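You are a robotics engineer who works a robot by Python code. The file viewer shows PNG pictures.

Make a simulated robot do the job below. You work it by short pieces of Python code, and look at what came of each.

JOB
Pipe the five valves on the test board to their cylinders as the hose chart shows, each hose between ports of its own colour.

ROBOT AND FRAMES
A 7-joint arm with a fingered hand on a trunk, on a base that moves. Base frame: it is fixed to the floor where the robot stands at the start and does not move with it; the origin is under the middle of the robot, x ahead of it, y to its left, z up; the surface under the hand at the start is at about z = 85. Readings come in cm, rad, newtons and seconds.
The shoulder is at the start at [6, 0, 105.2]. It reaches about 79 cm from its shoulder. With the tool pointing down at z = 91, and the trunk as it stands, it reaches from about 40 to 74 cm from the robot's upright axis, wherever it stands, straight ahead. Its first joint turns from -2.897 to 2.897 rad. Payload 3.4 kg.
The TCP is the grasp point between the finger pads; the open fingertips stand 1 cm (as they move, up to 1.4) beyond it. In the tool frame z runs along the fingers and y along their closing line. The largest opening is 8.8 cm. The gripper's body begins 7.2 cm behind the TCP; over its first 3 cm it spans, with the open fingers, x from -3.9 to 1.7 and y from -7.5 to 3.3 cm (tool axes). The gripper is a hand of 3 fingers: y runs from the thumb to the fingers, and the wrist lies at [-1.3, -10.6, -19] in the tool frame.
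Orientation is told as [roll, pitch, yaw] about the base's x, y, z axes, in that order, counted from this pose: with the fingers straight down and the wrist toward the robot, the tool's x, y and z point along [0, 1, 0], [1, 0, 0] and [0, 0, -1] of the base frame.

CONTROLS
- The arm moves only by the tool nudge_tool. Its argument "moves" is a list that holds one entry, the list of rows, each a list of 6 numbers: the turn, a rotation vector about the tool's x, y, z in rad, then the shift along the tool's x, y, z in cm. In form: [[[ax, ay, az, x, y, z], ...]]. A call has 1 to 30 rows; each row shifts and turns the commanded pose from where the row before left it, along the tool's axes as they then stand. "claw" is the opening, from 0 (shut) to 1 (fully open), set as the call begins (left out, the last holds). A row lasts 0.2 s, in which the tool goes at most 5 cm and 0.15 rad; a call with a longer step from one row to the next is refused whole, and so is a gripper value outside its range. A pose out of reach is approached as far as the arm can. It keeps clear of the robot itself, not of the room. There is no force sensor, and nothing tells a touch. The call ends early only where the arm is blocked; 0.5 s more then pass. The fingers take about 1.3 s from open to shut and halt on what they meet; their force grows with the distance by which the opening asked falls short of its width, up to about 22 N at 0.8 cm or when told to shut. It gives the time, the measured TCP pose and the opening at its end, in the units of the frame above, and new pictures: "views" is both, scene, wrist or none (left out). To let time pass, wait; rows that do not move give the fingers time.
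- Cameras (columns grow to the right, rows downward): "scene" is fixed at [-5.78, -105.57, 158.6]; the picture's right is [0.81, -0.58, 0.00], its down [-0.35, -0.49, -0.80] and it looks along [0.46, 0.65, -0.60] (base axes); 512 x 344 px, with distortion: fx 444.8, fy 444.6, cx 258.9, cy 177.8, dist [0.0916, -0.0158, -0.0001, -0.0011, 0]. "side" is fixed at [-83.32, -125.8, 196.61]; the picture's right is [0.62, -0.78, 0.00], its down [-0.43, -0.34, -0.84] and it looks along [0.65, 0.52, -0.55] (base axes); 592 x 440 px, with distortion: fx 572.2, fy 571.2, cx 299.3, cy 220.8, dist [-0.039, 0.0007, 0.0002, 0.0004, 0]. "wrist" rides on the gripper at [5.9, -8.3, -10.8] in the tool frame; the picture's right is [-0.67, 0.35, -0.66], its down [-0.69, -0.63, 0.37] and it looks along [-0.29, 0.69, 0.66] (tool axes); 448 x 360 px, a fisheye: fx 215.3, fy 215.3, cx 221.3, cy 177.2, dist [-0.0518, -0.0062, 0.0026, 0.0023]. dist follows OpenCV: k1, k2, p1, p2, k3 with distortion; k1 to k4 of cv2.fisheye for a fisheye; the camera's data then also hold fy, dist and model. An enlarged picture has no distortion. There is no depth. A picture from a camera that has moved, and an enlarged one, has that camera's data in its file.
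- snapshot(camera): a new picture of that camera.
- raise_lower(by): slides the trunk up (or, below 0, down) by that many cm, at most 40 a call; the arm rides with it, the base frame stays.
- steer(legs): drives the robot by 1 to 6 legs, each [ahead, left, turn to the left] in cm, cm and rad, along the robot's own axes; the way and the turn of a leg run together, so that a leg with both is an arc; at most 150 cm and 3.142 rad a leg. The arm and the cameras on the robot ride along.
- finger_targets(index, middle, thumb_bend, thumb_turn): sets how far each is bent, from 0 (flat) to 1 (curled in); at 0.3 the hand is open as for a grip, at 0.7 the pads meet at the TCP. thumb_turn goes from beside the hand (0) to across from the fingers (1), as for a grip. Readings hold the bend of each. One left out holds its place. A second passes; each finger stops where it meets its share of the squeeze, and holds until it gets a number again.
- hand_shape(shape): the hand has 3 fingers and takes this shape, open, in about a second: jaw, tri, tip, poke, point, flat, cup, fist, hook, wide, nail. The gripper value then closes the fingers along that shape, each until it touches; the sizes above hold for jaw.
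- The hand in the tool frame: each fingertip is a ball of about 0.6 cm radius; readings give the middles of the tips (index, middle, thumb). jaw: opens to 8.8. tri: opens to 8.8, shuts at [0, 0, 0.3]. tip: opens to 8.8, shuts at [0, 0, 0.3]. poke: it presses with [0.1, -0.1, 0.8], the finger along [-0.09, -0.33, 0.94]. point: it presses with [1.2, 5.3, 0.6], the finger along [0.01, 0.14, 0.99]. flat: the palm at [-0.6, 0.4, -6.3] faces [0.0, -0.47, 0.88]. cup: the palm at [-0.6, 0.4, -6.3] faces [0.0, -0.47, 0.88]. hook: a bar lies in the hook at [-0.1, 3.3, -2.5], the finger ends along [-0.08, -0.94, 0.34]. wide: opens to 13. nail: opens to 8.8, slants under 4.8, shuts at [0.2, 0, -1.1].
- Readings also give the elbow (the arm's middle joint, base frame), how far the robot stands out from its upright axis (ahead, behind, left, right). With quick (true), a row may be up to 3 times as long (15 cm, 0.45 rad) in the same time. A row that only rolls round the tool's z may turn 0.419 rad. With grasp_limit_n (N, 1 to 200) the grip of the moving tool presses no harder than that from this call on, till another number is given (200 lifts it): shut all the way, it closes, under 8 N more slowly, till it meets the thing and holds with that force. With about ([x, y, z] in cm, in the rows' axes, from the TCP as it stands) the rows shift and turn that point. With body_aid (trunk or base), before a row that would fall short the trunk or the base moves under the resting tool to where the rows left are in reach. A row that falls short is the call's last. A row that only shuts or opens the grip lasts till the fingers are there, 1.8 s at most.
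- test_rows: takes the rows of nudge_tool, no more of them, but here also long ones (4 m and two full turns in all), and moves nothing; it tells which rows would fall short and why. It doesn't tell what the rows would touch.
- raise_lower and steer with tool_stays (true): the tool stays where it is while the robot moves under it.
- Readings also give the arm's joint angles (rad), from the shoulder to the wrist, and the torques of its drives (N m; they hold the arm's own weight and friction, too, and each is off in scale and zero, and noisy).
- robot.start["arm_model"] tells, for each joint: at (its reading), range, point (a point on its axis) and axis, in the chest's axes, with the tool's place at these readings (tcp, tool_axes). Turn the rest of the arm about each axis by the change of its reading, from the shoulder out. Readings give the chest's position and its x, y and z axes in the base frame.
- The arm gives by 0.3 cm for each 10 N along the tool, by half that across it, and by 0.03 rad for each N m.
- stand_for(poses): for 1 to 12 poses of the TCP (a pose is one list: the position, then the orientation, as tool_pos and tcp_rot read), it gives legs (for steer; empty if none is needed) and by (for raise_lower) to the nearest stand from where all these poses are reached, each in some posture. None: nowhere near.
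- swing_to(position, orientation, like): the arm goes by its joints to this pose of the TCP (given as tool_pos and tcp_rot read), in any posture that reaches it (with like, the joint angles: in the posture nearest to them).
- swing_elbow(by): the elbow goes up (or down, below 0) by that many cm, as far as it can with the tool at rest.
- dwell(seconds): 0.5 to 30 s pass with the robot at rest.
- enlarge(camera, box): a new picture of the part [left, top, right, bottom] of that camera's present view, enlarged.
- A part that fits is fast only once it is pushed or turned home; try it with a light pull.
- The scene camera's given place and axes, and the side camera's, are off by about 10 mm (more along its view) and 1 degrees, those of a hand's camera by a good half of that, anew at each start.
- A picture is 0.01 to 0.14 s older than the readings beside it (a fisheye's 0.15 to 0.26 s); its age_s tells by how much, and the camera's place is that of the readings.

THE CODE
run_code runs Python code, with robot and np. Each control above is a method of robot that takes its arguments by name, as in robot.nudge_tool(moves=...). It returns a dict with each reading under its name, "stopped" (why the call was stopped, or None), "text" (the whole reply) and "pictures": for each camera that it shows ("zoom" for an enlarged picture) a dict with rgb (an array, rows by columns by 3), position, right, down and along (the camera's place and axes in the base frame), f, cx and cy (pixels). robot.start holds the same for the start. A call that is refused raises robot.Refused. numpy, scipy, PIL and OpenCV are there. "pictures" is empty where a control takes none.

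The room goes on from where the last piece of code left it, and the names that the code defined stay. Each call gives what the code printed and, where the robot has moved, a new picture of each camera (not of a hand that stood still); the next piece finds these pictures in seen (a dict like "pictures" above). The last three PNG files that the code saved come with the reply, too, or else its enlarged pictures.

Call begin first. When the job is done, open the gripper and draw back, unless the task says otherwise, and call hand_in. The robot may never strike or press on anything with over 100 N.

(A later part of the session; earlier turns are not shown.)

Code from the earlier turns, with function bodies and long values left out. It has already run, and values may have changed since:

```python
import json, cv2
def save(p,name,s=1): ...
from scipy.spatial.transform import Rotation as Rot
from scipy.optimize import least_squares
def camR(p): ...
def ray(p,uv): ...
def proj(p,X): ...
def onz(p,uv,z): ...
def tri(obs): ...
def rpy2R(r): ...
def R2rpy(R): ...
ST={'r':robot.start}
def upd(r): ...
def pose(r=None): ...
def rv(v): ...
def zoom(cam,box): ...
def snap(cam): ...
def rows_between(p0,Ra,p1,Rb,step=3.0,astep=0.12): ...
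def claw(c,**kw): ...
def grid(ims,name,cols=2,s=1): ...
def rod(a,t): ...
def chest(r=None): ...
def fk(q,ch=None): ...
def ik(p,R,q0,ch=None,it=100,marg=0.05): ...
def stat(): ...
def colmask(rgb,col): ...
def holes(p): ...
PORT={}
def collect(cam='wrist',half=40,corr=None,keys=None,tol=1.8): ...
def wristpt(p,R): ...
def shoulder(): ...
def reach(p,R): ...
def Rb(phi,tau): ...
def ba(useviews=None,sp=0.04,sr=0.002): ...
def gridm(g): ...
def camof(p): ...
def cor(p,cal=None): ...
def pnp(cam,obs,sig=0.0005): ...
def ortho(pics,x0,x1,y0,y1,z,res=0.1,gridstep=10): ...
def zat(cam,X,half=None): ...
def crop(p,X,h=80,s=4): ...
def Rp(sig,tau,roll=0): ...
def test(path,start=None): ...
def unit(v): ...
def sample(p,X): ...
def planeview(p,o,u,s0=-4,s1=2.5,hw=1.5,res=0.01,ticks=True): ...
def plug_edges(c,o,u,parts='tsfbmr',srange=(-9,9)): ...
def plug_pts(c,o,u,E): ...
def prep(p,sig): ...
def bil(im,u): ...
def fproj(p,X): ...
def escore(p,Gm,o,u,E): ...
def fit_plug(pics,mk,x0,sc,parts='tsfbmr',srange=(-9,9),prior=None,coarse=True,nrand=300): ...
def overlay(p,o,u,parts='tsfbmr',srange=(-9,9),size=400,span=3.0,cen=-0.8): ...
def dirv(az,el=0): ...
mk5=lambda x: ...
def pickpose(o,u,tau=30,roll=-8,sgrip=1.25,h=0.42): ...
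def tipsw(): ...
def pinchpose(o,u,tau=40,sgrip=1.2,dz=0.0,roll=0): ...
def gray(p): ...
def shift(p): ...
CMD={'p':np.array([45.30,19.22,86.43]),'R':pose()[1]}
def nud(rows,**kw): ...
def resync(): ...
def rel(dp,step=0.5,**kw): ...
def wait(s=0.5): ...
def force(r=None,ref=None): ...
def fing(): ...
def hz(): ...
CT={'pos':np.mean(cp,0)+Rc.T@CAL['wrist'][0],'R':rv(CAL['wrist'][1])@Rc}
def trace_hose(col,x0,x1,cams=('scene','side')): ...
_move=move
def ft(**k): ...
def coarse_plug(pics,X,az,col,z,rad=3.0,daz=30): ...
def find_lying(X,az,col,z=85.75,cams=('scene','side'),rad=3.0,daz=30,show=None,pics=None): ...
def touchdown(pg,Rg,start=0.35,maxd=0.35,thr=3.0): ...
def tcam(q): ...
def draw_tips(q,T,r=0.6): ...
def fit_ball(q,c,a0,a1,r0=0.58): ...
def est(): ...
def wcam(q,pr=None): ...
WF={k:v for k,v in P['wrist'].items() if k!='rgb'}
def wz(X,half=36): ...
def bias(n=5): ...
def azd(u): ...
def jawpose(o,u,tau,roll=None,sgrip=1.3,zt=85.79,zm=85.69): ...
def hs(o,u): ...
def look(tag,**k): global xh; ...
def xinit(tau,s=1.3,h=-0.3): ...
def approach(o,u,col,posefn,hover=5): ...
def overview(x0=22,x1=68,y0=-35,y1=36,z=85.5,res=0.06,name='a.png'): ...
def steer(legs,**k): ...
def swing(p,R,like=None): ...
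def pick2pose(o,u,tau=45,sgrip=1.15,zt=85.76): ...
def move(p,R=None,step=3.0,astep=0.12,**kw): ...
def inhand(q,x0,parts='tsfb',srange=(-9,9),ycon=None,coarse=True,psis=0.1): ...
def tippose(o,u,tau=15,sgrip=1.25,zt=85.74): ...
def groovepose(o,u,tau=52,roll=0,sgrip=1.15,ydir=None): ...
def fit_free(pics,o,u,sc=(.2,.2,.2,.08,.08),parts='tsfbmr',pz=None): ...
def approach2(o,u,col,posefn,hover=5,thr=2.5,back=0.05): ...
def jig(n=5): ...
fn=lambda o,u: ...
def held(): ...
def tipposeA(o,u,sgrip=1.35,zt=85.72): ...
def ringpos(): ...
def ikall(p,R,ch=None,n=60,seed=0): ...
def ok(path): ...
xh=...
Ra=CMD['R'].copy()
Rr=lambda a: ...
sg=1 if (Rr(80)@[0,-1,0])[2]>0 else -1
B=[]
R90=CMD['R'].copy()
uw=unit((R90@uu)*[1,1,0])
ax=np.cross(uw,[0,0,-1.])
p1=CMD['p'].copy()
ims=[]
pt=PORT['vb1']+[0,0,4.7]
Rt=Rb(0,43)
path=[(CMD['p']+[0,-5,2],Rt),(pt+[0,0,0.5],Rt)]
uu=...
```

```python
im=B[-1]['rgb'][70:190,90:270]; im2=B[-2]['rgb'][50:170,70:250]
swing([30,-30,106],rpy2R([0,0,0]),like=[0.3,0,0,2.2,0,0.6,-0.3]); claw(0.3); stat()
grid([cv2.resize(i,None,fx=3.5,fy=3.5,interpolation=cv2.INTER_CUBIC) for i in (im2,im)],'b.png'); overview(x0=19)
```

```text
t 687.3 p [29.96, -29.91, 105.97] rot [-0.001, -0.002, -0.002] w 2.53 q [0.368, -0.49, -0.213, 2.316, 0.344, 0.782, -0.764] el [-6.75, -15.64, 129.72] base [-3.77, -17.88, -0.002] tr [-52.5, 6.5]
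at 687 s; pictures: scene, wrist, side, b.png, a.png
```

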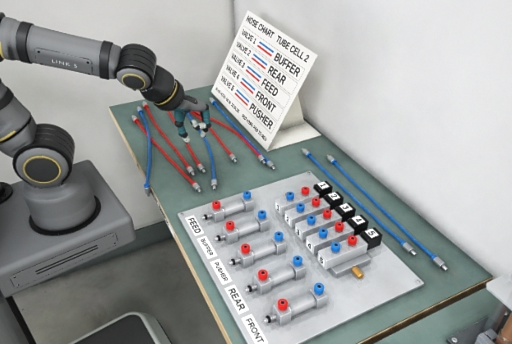

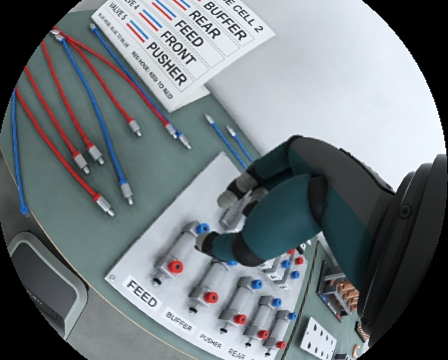

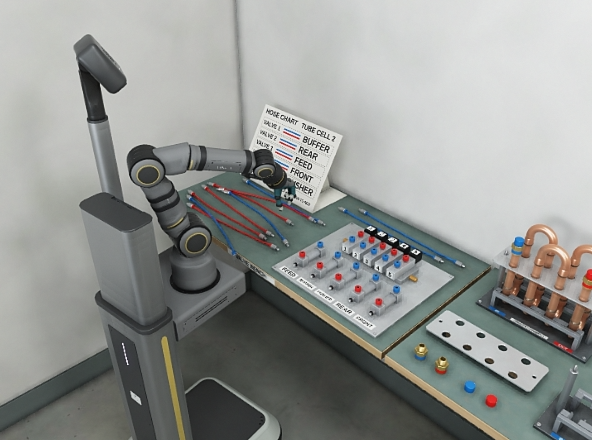

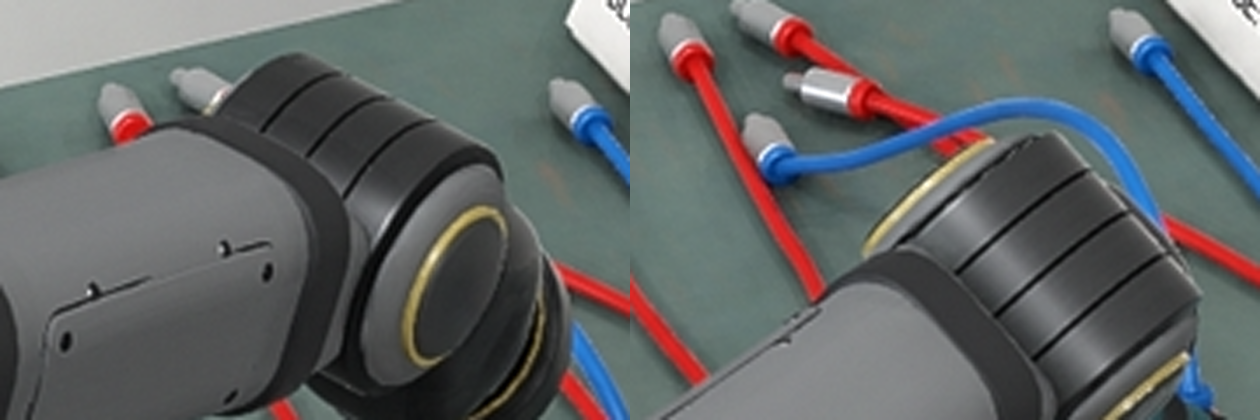

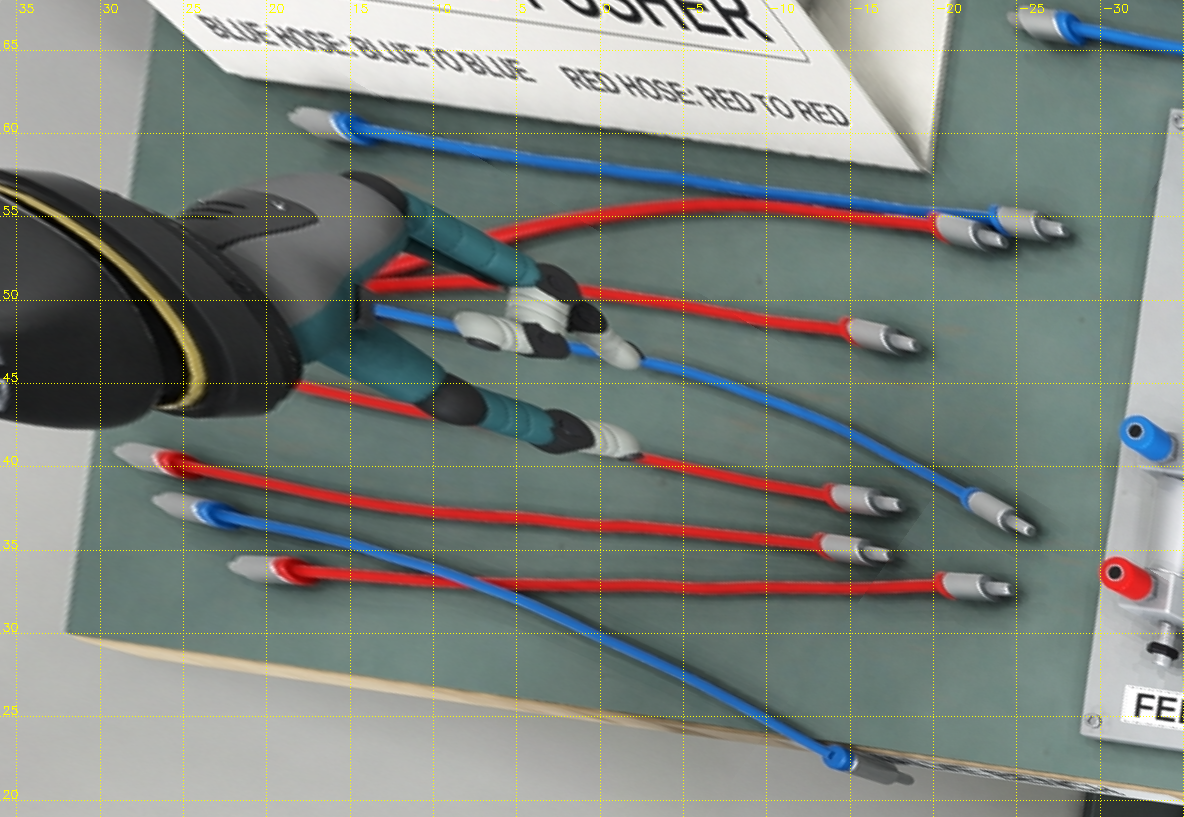

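```python
X=np.array([22.3,-14.3,83.8]); zs1=zat('scene',X); zs2=zat('side',X)
best=None
for dz in (-1.0,-0.5,0):
  for dy in (-0.8,0,0.8):
    o_,u_,s=fit_free([zs1,zs2],np.array([22.3,-14.5+dy,82.6+dz]),np.array([0,0,-1.]),sc=(.5,.5,.4,.15,.15))
    if best is None or s>best[2]: best=(o_,u_,s)
o,u,s=best; print(o,u,s); grid([overlay(z,o,u) for z in (zs1,zs2)],'a.png')
steer([[-3,-40,0]]); stat()
pg,Rg=groovepose(o,u,45,ydir=dirv(np.radians(82))); print(pg,Rg-Rb(-8,45))
for p in (pg,PORT['vb1']+[0,0,1.5]): print([(round(a,2),round(b),c) for a,b,c in ikall(p,Rg)[:3]])
```

```text
[ 22.78 -13.6   82.49] [-0.01 -0.02 -1.  ] 0.38377253397133027
base [-7.21, -58.26, -0.001] None
t 689.9 p [26.67, -70.17, 105.94] rot [0.0, -0.001, -0.006] w 2.55 q [0.368, -0.49, -0.213, 2.316, 0.344, 0.782, -0.764] el [-10.21, -55.48, 129.63] base [-7.21, -58.26, -0.001] tr [-52.5, 6.5]
[ 22.46 -13.52  83.74] [[-0.01 -0.   -0.01]
 [-0.02 -0.   -0.02]
 [ 0.01 -0.02 -0.01]]
[(np.float64(0.63), 123, array([-1.49,  0.68, -0.21,  1.94, -2.08,  0.49,  1.62])), (np.float64(0.63), 122, array([-0.89,  0.74,  0.46,  1.94,  1.  , -0.78, -1.81])), (np.float64(0.63), 123, array([-1.02,  0.7 ,  0.32,  1.94,  1.03, -0.71, -1.75]))]
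[(np.float64(0.45), 120, array([ 1.83, -0.95,  1.75,  2.12, -1.  , -1.12,  0.29])), (np.float64(0.45), 128, array([ 0.61,  0.43,  0.85,  2.12, -1.13, -0.2 , -0.47])), (np.float64(0.45), 127, array([0.73, 0.5 , 0.98, 2.12, 2.17, 0.14, 2.45]))]
at 690 s; pictures: scene, wrist, side, a.png
```

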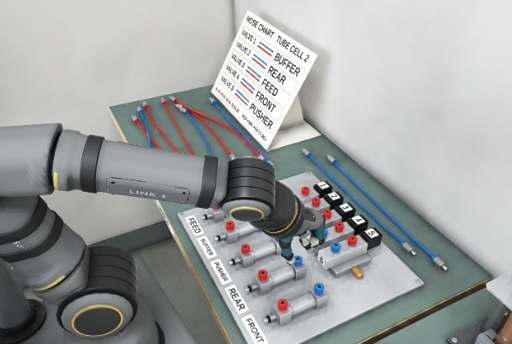

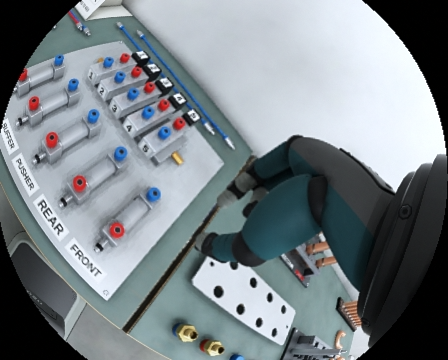

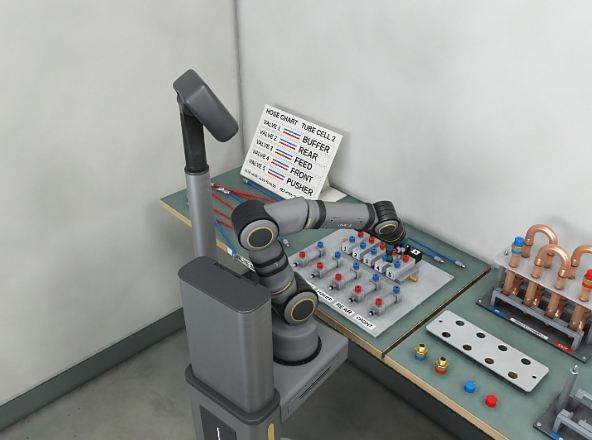

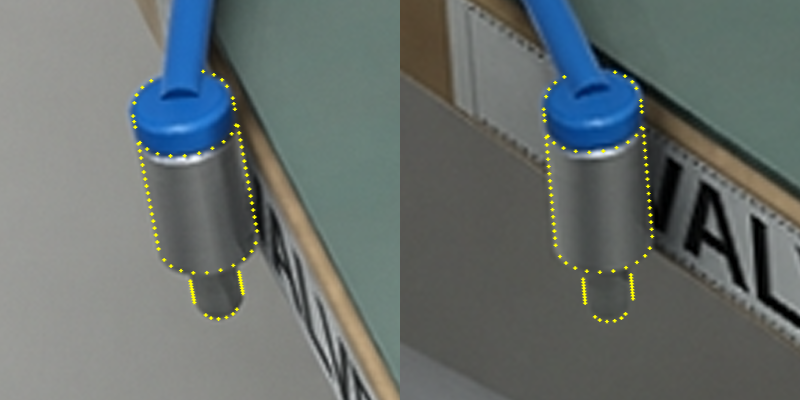

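```python
def edge(y): return 25.5+0.143*y
def move(p,R=None,step=3.0,astep=0.12,**kw):
    R=CMD['R'] if R is None else R; p=np.array(p,float); w=Rot.from_matrix(CMD['R'].T@R).as_rotvec()
    for t in np.linspace(0.1,1,10):
        pp=CMD['p']+(p-CMD['p'])*t; RR=CMD['R']@rv(w*t); wp=wristpt(pp,RR); cp=pp+RR@CT['pos']
        assert (wp[2]>94 or wp[0]<edge(wp[1])-7) and (cp[2]>88 or cp[0]<edge(cp[1])-3) and (pp[2]>85.0 or pp[0]<edge(pp[1])-0.3), ('too low',t,pp,wp,cp)
    return _move(p,R,step,astep,**kw)
def pinchfree(o,u,ydir,tau=45,sgrip=1.3):
    p,R=groovepose(o,u,tau,0,sgrip,ydir); return o-sgrip*u-R@np.array([0.03,-0.05,0.28]),R
yd=dirv(np.radians(82)); ad=dirv(np.radians(-8))
pg,Rg=pinchfree(o,u,yd); claw(0.27)
swing(pg+[-3,-4,18],Rg,like=[-1.0,0.5,0.3,1.9,1.0,-0.7,-1.7]); stat()
path=[(pg-ad*4+[0,0,5],Rg),(pg-ad*3,Rg),(pg-ad*0.8,Rg)]
if ok(path):
    for p,R in path: move(p,R,step=2)
    move(pg-ad*0.6,Rg); wait(); stat(); print(bias(3))
    w=wz(o-0.8*u); o2,u2,s=fit_free([w],o,u,sc=(.2,.2,.2,.02,.02)); print(o2,u2,s); save(overlay(w,o2,u2,size=448),'a.png')
```

```text
t 693.5 p [19.67, -17.67, 101.96] rot [-0.778, 0.02, 1.429] w 2.43 q [-0.588, 0.087, 0.791, 2.093, 1.773, -0.607, -2.452] el [1.38, -53.47, 130.82] base [-7.21, -58.24, -0.001] tr [-52.5, 6.5]
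t 699.2 p [22.02, -13.4, 84.09] rot [-0.775, 0.02, 1.428] w 2.43 q [-0.808, 0.759, 0.578, 1.948, 0.997, -0.843, -1.852] el [11.39, -42.39, 122.06] base [-7.21, -58.24, -0.001] tr [-52.5, 6.5]
[-0.01  0.03 -0.  ]
[ 22.57 -13.79  82.5 ] [ 0.02 -0.   -1.  ] 0.32560994929931825
at 699 s; pictures: scene, wrist, side, a.png
```

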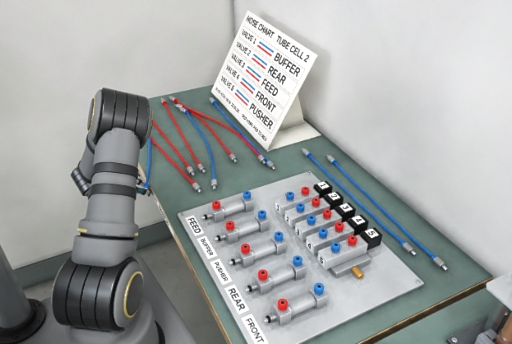

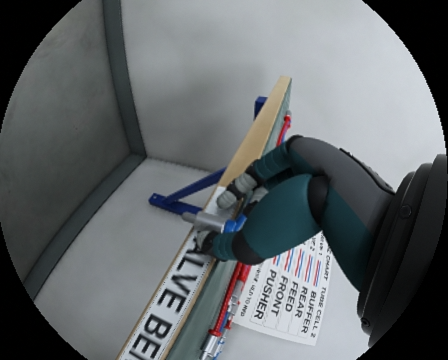

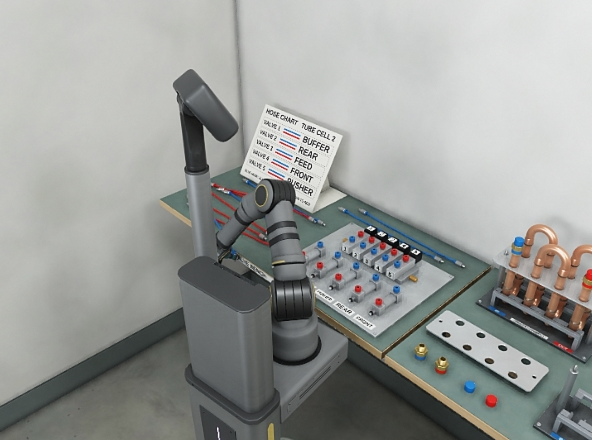

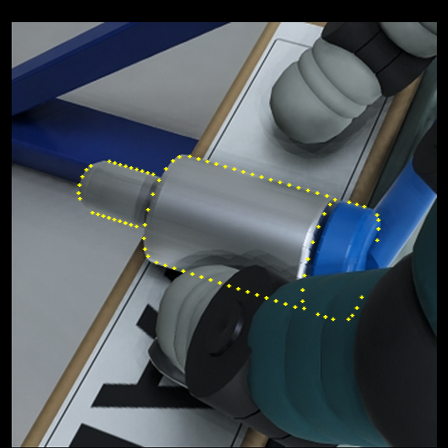

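```python
o=(o+o2)/2; u=np.array([0,0,-1.]); pg,Rg=pinchfree(o,u,yd,sgrip=1.3)
rs=[move(pg-ad*d,Rg) for d in (0.45,0.35,0.25)]; r0={'joint torques':np.mean([r['joint torques'] for r in rs[1:]],0)}
for d in (0.15,0.07,0.0):
    r=move(pg-ad*d,Rg); F=force(r,r0); print(d,F)
    if -F@ad>2.5: break
ims=[]; xh=xinit(45,1.5,-0.2); look('open',ycon=0,psis=0.03)
claw(0.0,grasp_limit_n=12); nud([[0]*6]); look('shut')
rel(-ad*0.5+[0,0,2],step=0.7); look('lift')
if held(): rel(-ad*0+[0,0,6],step=1.5); look('lift2')
grid(ims,'a.png',4)
```

```text
0.15 [-0.62  1.45 -0.58]
0.07 [-5.33  2.17  1.42]
open t 702.3 o [ 0.85 -0.12  1.29] h,s [-0.3   1.51] tau,psi [45.11 -0.23] sc 0.39 w 2.19 [[0.06, 1.77, 0.39], [-0.71, -0.32, -4.03], [0.01, -1.8, 0.25]]
shut t 703.6 o [ 0.94 -0.01  1.17] h,s [-0.16  1.49] tau,psi [45.    1.05] sc 0.44 w 0.69 [[0.19, 1.0, 0.5], [-0.72, -0.28, -4.48], [0.07, -1.09, 0.3]]
lift t 704.8 o [0.84 0.01 1.18] h,s [-0.2   1.44] tau,psi [46.62  1.89] sc 0.39 w 0.74 [[0.03, 1.03, 0.42], [-0.73, -0.27, -4.84], [0.02, -1.17, 0.4]]
lift2 t 706.1 o [0.88 0.06 1.17] h,s [-0.18  1.46] tau,psi [45.96  2.78] sc 0.34 w 0.83 [[0.03, 1.03, 0.42], [-0.74, -0.11, -4.8], [0.01, -1.12, 0.25]]
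at 706 s; pictures: scene, wrist, side, a.png
```

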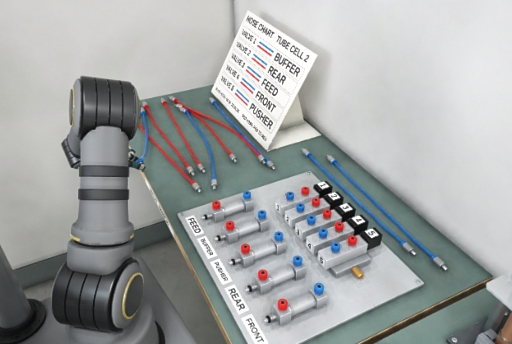

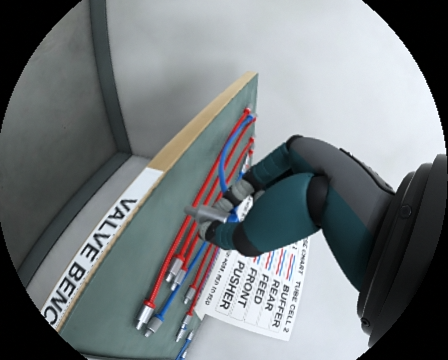

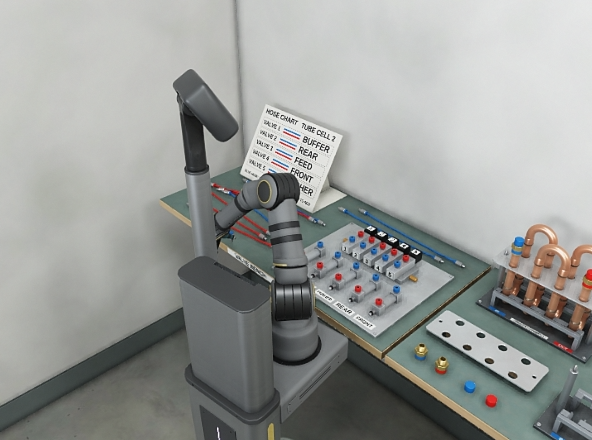

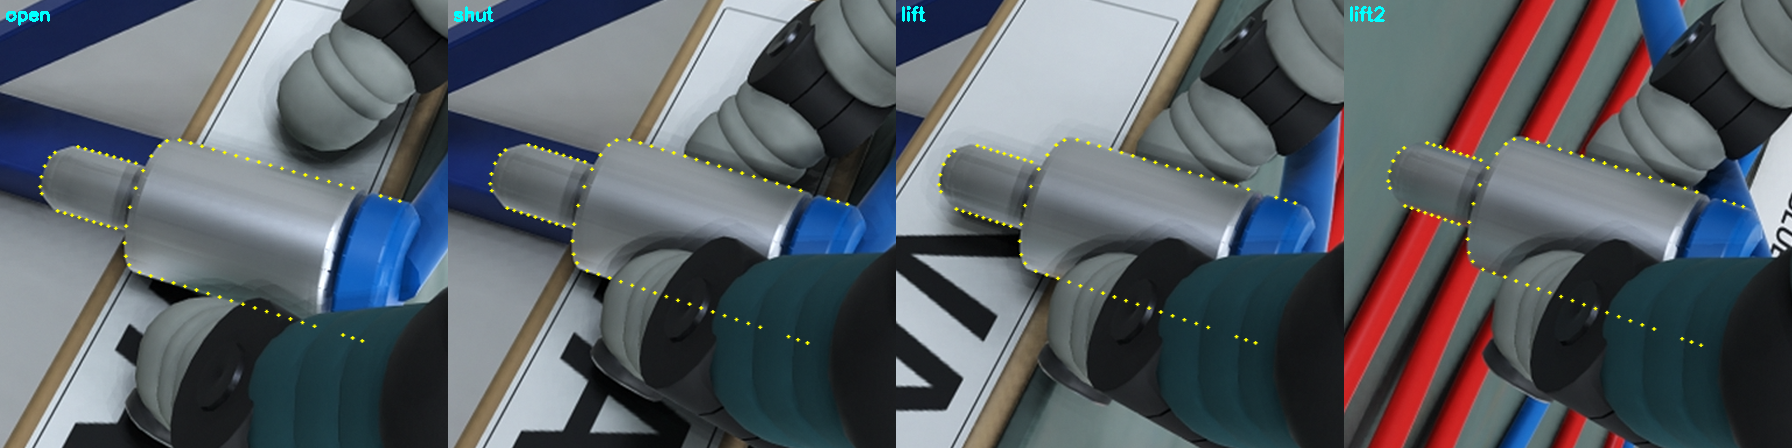

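```python
ims=[]; Rt=Rb(-8,46)
path=[(np.array([30,-16,96.5]),Rt),(np.array([42,-25,96.5]),Rt),(PORT['vb1']+[0,0,4.4],Rt)]
if ok(path):
    for k,(p,R) in enumerate(path):
        move(p,R,step=2.0); look('c%d'%k)
        if not held(): break
    stat(); grid(ims,'a.png',3)
    w=wz(PORT['vb1']+[0,0,1.2],44); print([(c,uv,onz(w,uv,91.82)) for c,uv,e in holes(w)]); save(w,'b.png')
```

```text
c0 t 707.6 o [ 0.82 -0.1   1.04] h,s [-0.15  1.32] tau,psi [45.31 -1.58] sc 0.33 w 0.84 [[0.03, 1.03, 0.42], [-0.74, -0.11, -4.8], [-0.08, -1.14, 0.22]]
c1 t 710.1 o [ 0.86 -0.07  1.03] h,s [-0.22  1.32] tau,psi [40.61 -1.53] sc 0.48 w 0.84 [[0.03, 1.03, 0.42], [-0.74, -0.11, -4.8], [-0.08, -1.14, 0.22]]
c2 t 713.3 o [ 0.91 -0.1   0.94] h,s [-0.17  1.3 ] tau,psi [38.39 -1.26] sc 0.36 w 0.84 [[0.03, 1.03, 0.42], [-0.74, -0.11, -4.8], [-0.08, -1.14, 0.22]]
t 713.3 p [46.12, -44.6, 96.08] rot [-0.767, 0.0, 1.434] w 0.84 q [0.956, 0.585, 1.258, 2.107, 0.202, 0.005, -1.913] el [10.11, -68.91, 126.56] base [-7.21, -58.24, -0.001] tr [-52.5, 6.5]
[('r', array([220.29, 327.77]), array([ 49.91, -45.19,  91.82])), ('b', array([172.96, 177.59]), array([ 45.79, -44.6 ,  91.82]))]
at 713 s; pictures: scene, wrist, side, a.png, b.png
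```

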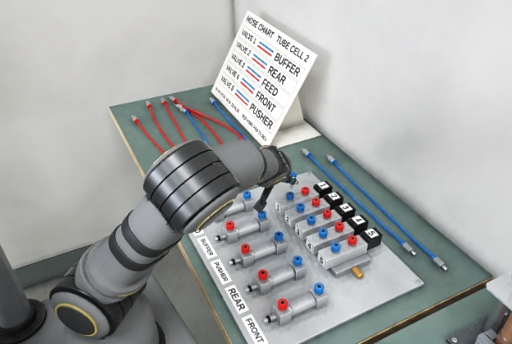

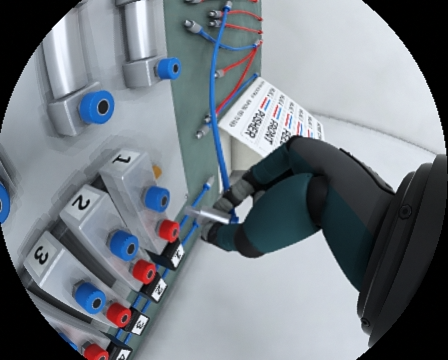

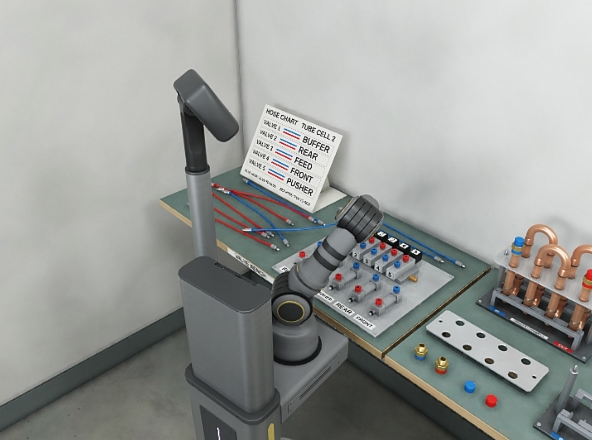

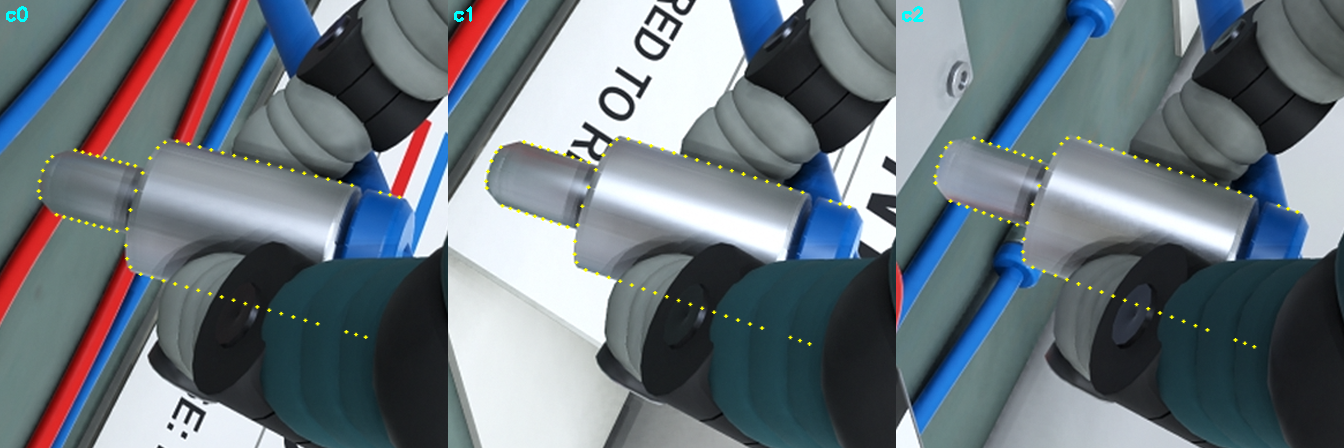

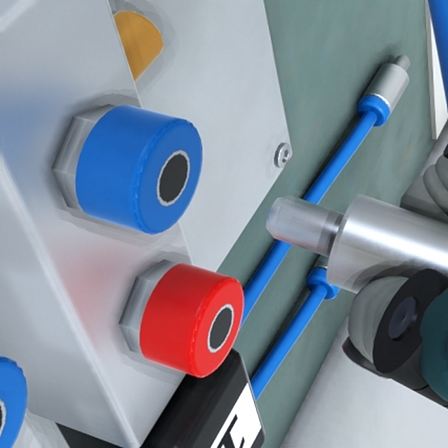

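```python
DONE={}
def locate(target,nz=3,verbose=True):
    "tool pose in the ports' frame, from the holes that the wrist camera sees"
    p0,R0_=est(); wf=wcam(WF,(p0,R0_)); obs={}
    U={k:proj(wf,v) for k,v in PORT.items() if k not in DONE}
    U={k:v for k,v in U.items() if 15<v[0]<433 and 15<v[1]<345 and np.hypot(v[0]-221,v[1]-177)<185 and (PORT[k]-wf['position'])@wf['along']>3}
    order=sorted(U,key=lambda k:np.linalg.norm(PORT[k]-PORT[target])); n=0
    for k in order:
        if k in obs: continue
        if n>=nz and len(obs)>=4 or n>=nz+3: break
        c=np.clip(U[k],36,[412,324]); z=wcam(zoom('wrist',[c[0]-36,c[1]-36,c[0]+36,c[1]+36]),(p0,R0_)); n+=1
        for col,uv,e in holes(z):
            d=ray(z,uv); ds={kk:np.linalg.norm(np.cross(PORT[kk]-z['position'],d)) for kk in U if kk[1]==col}
            if not ds: continue
            kk=min(ds,key=ds.get)
            if ds[kk]<0.9: obs.setdefault(kk,R0_.T@d)
    ks=list(obs); X=np.array([PORT[k] for k in ks]); Dd=np.array([obs[k] for k in ks])
    def f(x):
        R=rv(x[3:])@R0_; c=(X-(p0+x[:3]+R@CT['pos']))@R; c/=np.linalg.norm(c,axis=1,keepdims=True)
        w=np.array([2.0 if k==target else 1.0 for k in ks])[:,None]
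        return np.r_[(np.cross(c,Dd)*w).ravel()/0.0008,x[:3]/0.3,x[3:]/0.004]
    if len(ks)==0: print('no holes seen'); return p0,R0_,0
    s=least_squares(f,np.zeros(6),loss='soft_l1')
    if verbose: print('  locate',ks,'d',s.x[:3],'rot mrad',s.x[3:]*1000,'res',np.abs(s.fun[:-6]).max().round(1))
    return p0+s.x[:3],rv(s.x[3:])@R0_,len(ks)
def align(target,gap,oo,uu,turn=True,pr=None,step=0.7):
    "move so that the plug stands plumb with its tip gap cm over the port"
    p,R,n=pr or locate(target); tip=p+R@(oo+1.2*uu); uw=R@uu
    print('  tip-port',tip-PORT[target],'axis',uw)
    dR=np.eye(3)
    if turn:
        a=np.cross(uw,[0,0,-1.]); dR=rv(unit(a)*np.arcsin(np.linalg.norm(a)))
    pn=PORT[target]+[0,0,gap]-dR@R@(oo+1.2*uu)
    return move(CMD['p']+pn-p,dR@CMD['R'],step=step,astep=0.06)
ims=[]
oo,uu=look('a',psis=0.04); align('vb1',0.8,oo,uu); wait()
oo,uu=look('b',psis=0.04); align('vb1',0.25,oo,uu,turn=False); wait()
oo,uu=look('c',psis=0.04); p,R,n=locate('vb1'); print(p+R@(oo+1.2*uu)-PORT['vb1'],R@uu)
grid(ims,'a.png',3); X=PORT['vb1']+[0,0,0.6]; grid([wz(X),crop(zat('scene',X),X,75,3),crop(zat('side',X),X,75,3)],'b.png',3)
```

```text
a t 713.3 o [ 0.92 -0.11  0.93] h,s [-0.15  1.3 ] tau,psi [38.67 -1.07] sc 0.36 w 0.84 [[0.03, 1.03, 0.42], [-0.74, -0.11, -4.8], [-0.08, -1.14, 0.22]]
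  locate ['vr1', 'vb1', 'vr2', 'vb2', 'cb2'] d [ 0.23 -0.04  0.05] rot mrad [-0.31  0.65 -3.36] res 1.0
  tip-port [ 0.04 -0.1   1.85] axis [-0.13 -0.   -0.99]
b t 715.1 o [ 0.84 -0.01  1.08] h,s [-0.28  1.34] tau,psi [40.21 -0.44] sc 0.30 w 0.84 [[0.03, 1.03, 0.42], [-0.74, -0.11, -4.8], [-0.08, -1.14, 0.22]]
  locate ['vr1', 'vb1', 'vr2', 'vb2', 'cb2'] d [0.26 0.02 0.03] rot mrad [-1.32  0.72 -2.32] res 0.9
  tip-port [0.24 0.12 0.8 ] axis [ 0.03  0.01 -1.  ]
c t 716.1 o [ 0.9  -0.09  0.98] h,s [-0.19  1.31] tau,psi [39.03 -1.51] sc 0.33 w 0.84 [[0.03, 1.03, 0.42], [-0.74, -0.11, -4.8], [-0.08, -1.14, 0.22]]
  locate ['vb1', 'vb2', 'vr2', 'cb2'] d [0.21 0.02 0.01] rot mrad [-2.48  2.97 -4.29] res 1.6
[-0.19 -0.11  0.26] [ 0.01 -0.01 -1.  ]
at 716 s; pictures: scene, wrist, side, a.png, b.png
```

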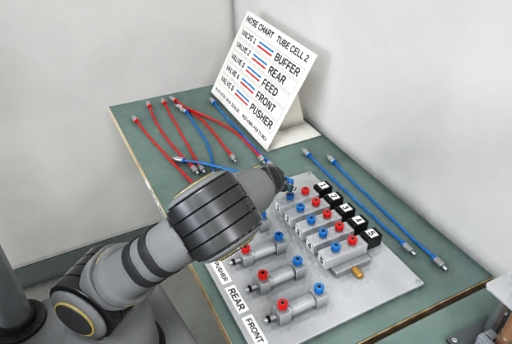

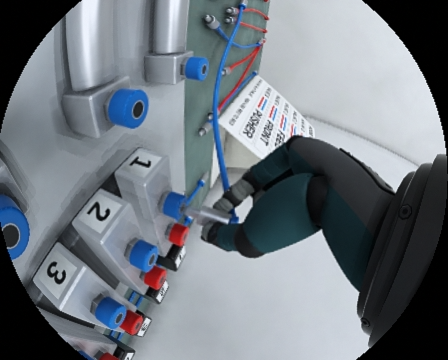

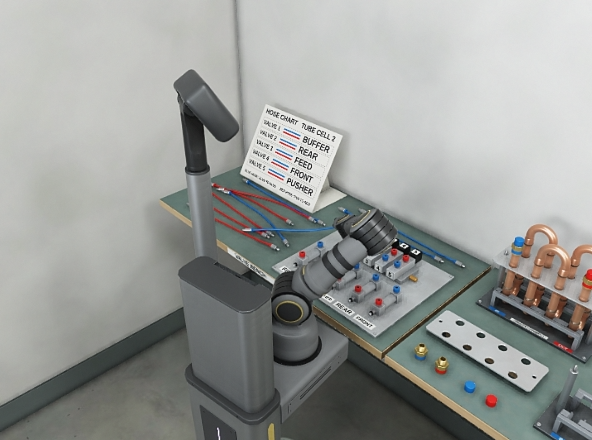

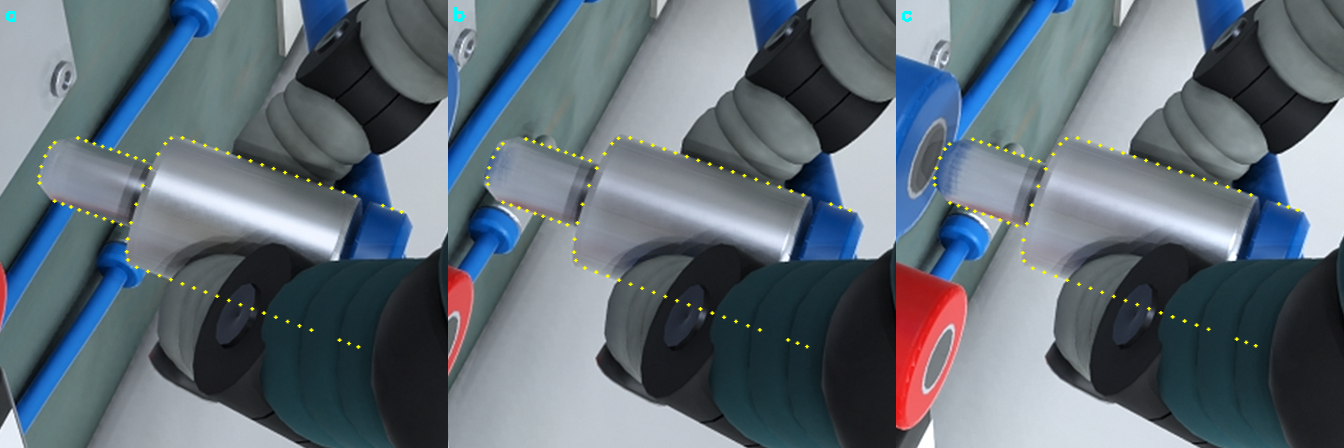

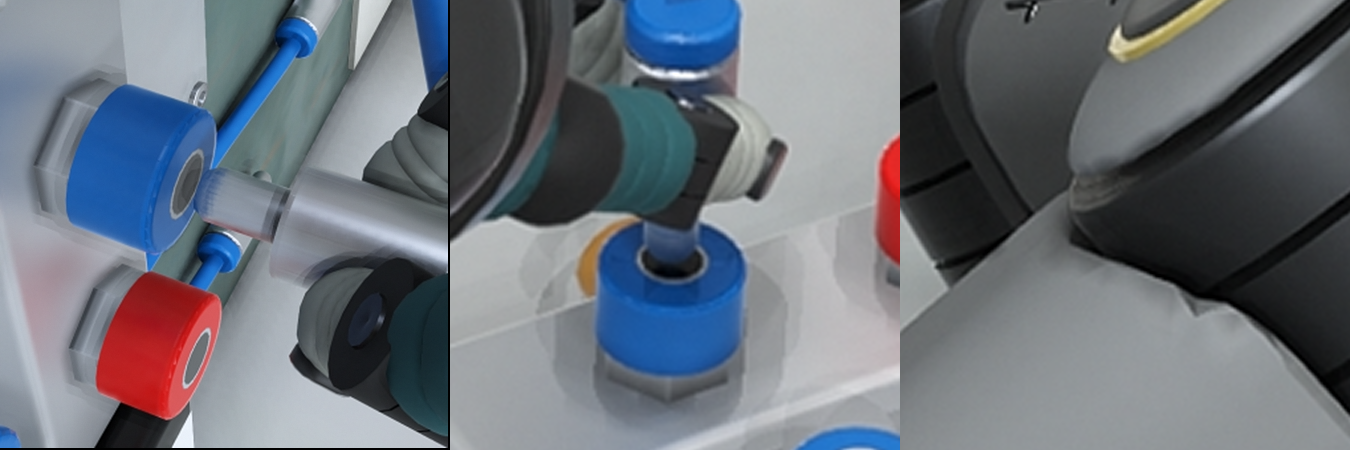

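```python
rel([0.05,0.04,0]); r0=ST['r']; ims=[]; z0=CMD['p'][2]
for i in range(12):
    r=rel([0,0,-0.15]); F=force(r,r0); print('%.2f'%(z0-CMD['p'][2]),'read %.2f'%(z0-r['tool_pos'][2]),F,np.array(r['fingertips'])[[0,2]].round(2).tolist())
    if i%2==1 or F[2]>6: ims.append(wcam(zoom('wrist',[160,172,232,244]))['rgb'])
    if F[2]>6: break
grid(ims,'a.png',3); X=PORT['vb1']+[0,0,0.6]; save(crop(zat('scene',X),X,75,3),'b.png')
```

```text
0.15 read 0.14 [ 1.99  0.7  -1.51] [[0.03, 1.03, 0.42], [-0.08, -1.14, 0.22]]
0.30 read 0.30 [-2.07 -1.55  1.8 ] [[0.03, 1.03, 0.42], [-0.08, -1.14, 0.22]]
0.45 read 0.51 [-1.36 -1.23  2.26] [[0.03, 1.03, 0.42], [-0.08, -1.14, 0.22]]
0.60 read 0.51 [-2.11 -1.45  3.91] [[0.03, 1.03, 0.42], [-0.08, -1.14, 0.22]]
0.75 read 0.69 [1.07 1.11 2.55] [[0.09, 1.01, 0.47], [-0.2, -1.08, 0.36]]
0.90 read 0.73 [-0.83  2.17  7.71] [[0.25, 1.08, 0.46], [-0.27, -1.03, 0.21]]
at 720 s; pictures: scene, wrist, side, a.png, b.png
```

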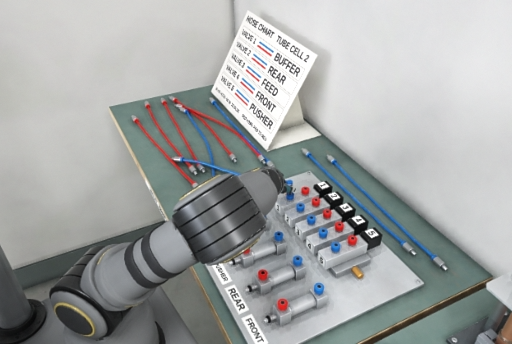

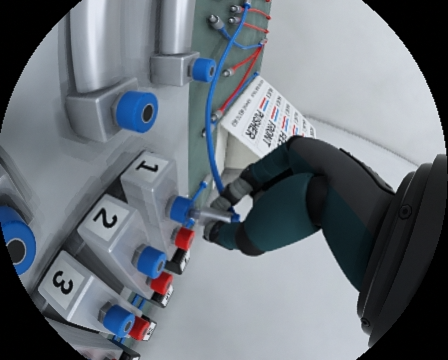

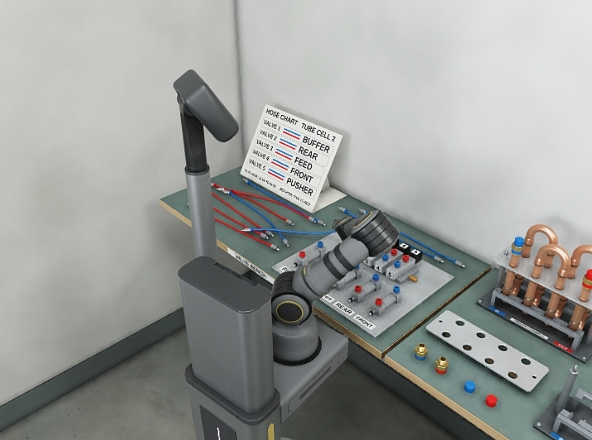

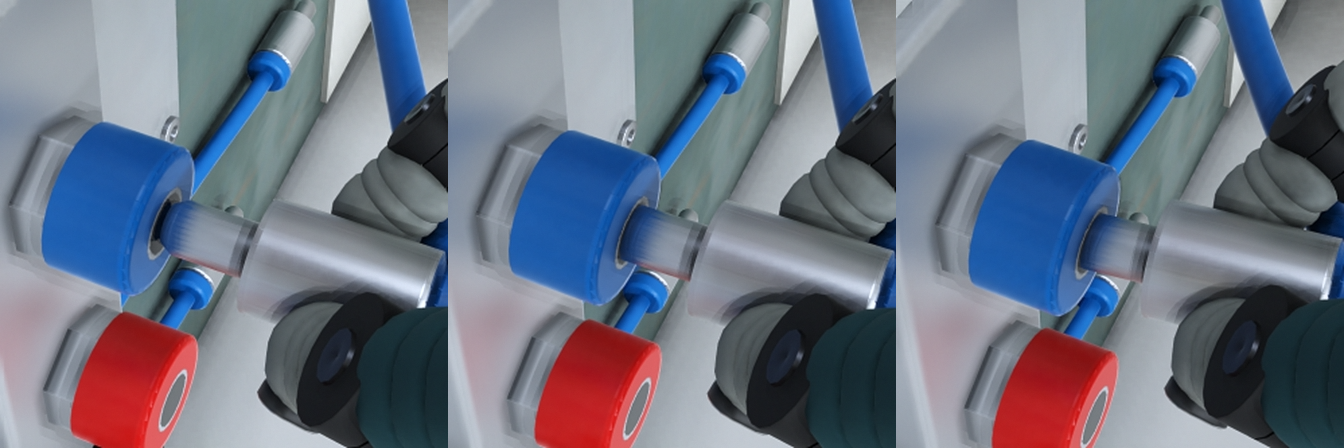

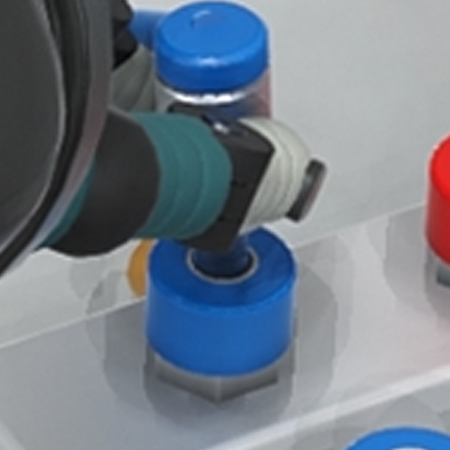

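```python
ims=[]; nud([[0]*6],claw=0.0,grasp_limit_n=200); fing()
for i in range(8):
    r=rel([0,0,-0.15]); F=force(r,r0); print('%.2f'%(z0-CMD['p'][2]),'read %.2f'%(z0-r['tool_pos'][2]),F,np.array(r['fingertips'])[[0,2]].round(2).tolist())
    ims.append(wcam(zoom('wrist',[160,172,232,244]))['rgb'])
    if F[2]>20 or not held(): break
grid(ims,'a.png',4); X=PORT['vb1']+[0,0,0.6]; save(crop(zat('scene',X),X,75,3),'b.png')
```

```text
w 0.54 [0.65, 1.0, 0.67, 1.0] [[0.04, 1.04, 0.48], [-0.69, -0.15, -4.92], [-0.17, -0.84, 0.19]]
1.05 read 0.88 [3.11 4.2  4.48] [[0.04, 1.04, 0.48], [-0.32, -0.93, 0.17]]
at 722 s; pictures: scene, wrist, side, a.png, b.png
```

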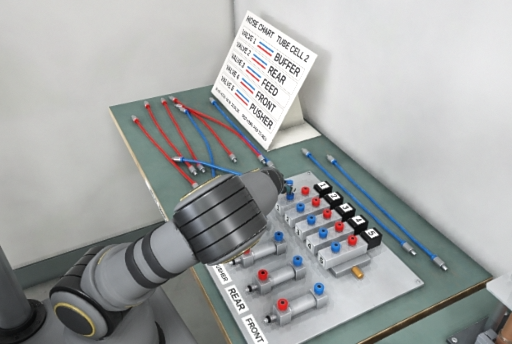

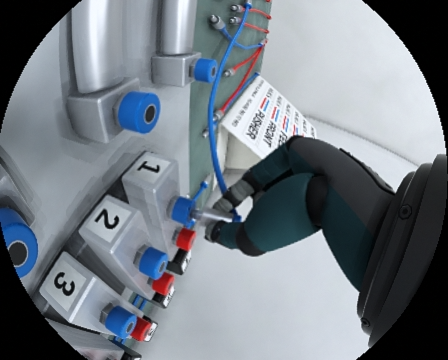

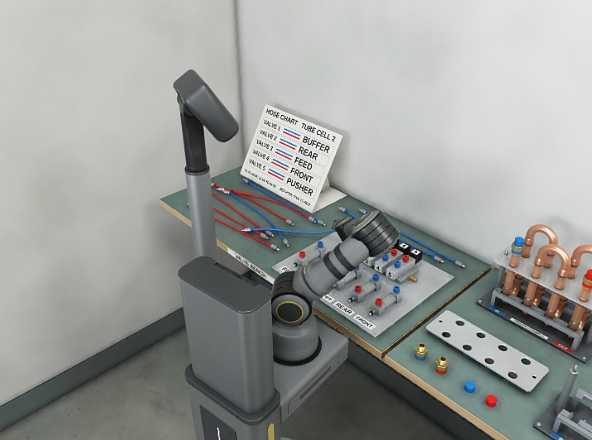

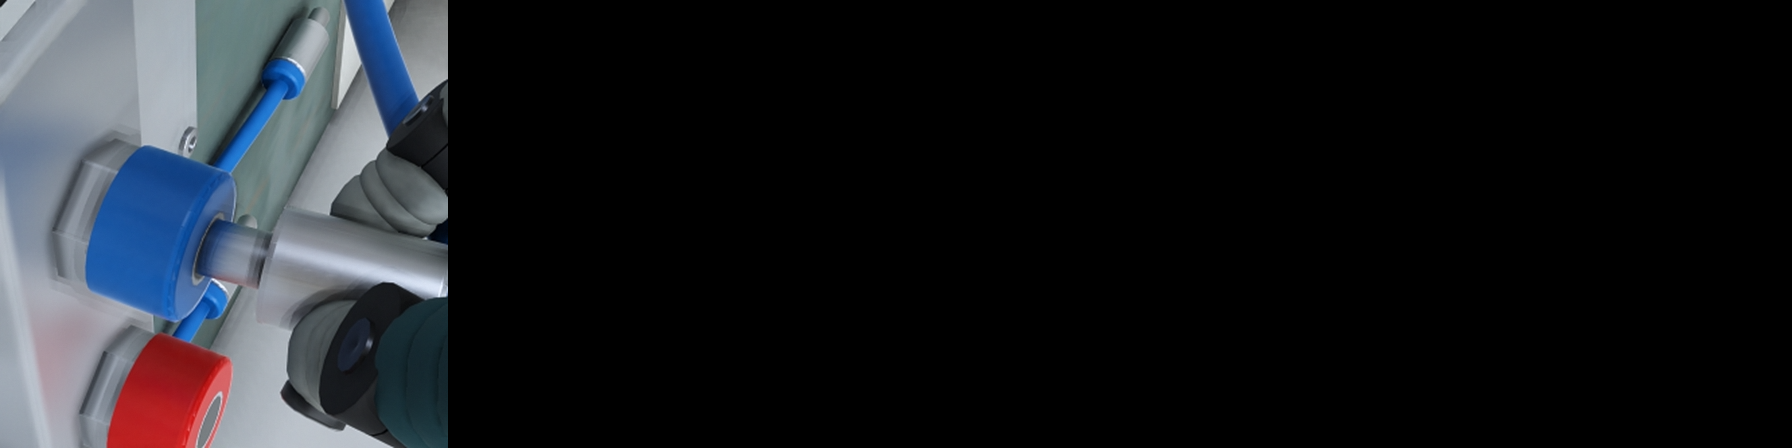

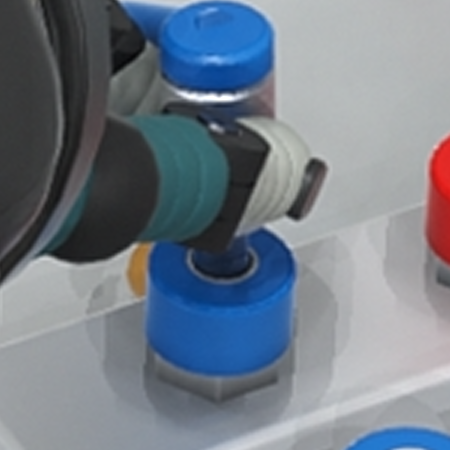

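```python
rel([0,0,0.15]); claw(0.24,grasp_limit_n=12); ims=[wcam(zoom('wrist',[160,172,232,244]))['rgb']]
rel(-ad*2.2,step=0.7); wait(); X=PORT['vb1']+[0,0,1.8]
p,R,n=locate('vb1'); w=wcam(wz(X),(p,R))
o2,u2,s=fit_free([w],PORT['vb1']+[0,0,0.75],np.array([0,0,-1.]),sc=(.1,.1,.2,.08,.08)); print(o2-PORT['vb1'],u2,s)
grid(ims+[overlay(w,o2,u2,size=448),crop(zat('scene',X),X,100,2)],'a.png',3)
```

```text
locate ['cb2'] d [ 0.13 -0.14  0.03] rot mrad [-0.08 -0.05  0.14] res 0.0
[0.17 0.13 1.07] [ 0.34  0.08 -0.94] 0.24034414376500166
at 725 s; pictures: scene, wrist, side, a.png
```

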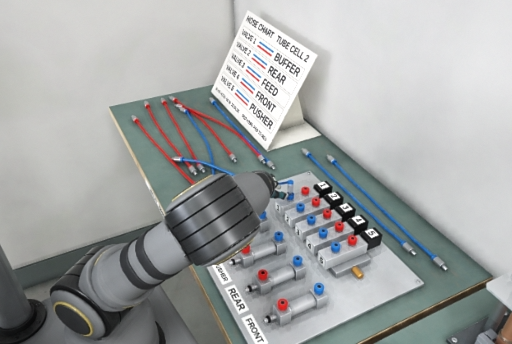

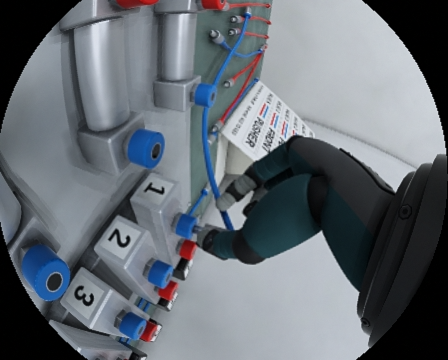

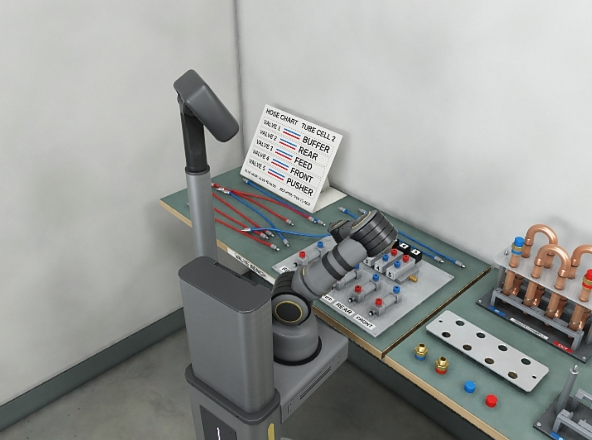

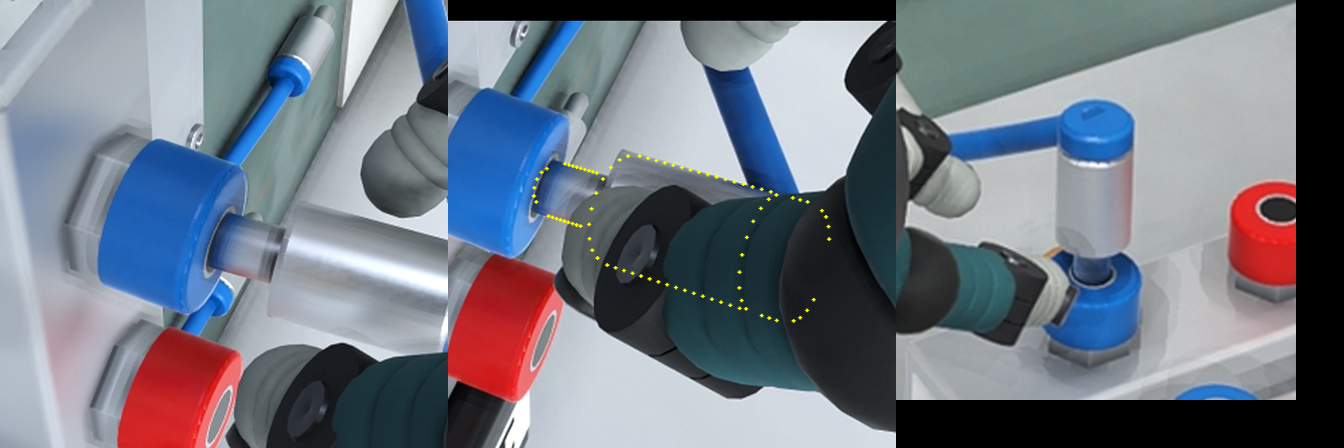

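```python
import inspect
print(pose())
```

```text
(array([ 43.41, -44.12,  93.73]), array([[-0.61,  0.14,  0.78],
       [ 0.1 ,  0.99, -0.09],
       [-0.78,  0.02, -0.62]]))
at 725 s; pictures: none, as the robot has not moved
```

```python
print(ST['r']['text'])
grid([snap('wrist'),zat('scene',PORT['vb1']+[0,0,3]),zat('side',PORT['vb1']+[0,0,3]),snap('scene')],'a.png',2)
```

```text
time_s: 725.4
tool_pos: [43.41, -44.12, 93.73]
tcp_rot: [-0.899, -0.018, 1.435]
width: 2.08
shape: tip
bend: [0.6, 0.93, 0.59, 1.0]
fingertips: [[0.03, 1.57, 0.38], [-0.73, -0.33, -3.97], [-0.08, -1.74, 0.23]]
joint angles: [1.052, 0.749, 1.344, 2.313, 0.168, -0.3, -2.091]
joint torques: [0.34, -5.52, 4.39, -3.44, -0.12, -0.35, -0.03]
elbow: [10.66, -72.47, 123.62]
trunk travel left (down, up): [-52.5, 6.5]
robot x, y, heading: [-7.21, -58.24, -0.001]
stands out: [52.0, 26.8, 26.7, 26.6]
chest position: [-7.1, -58.12, 105.1]
chest axes: [[1.0, -0.0047, 0.0003], [0.0047, 1.0, -0.0004], [-0.0003, 0.0004, 1.0]]
at 725 s; pictures: a.png
```

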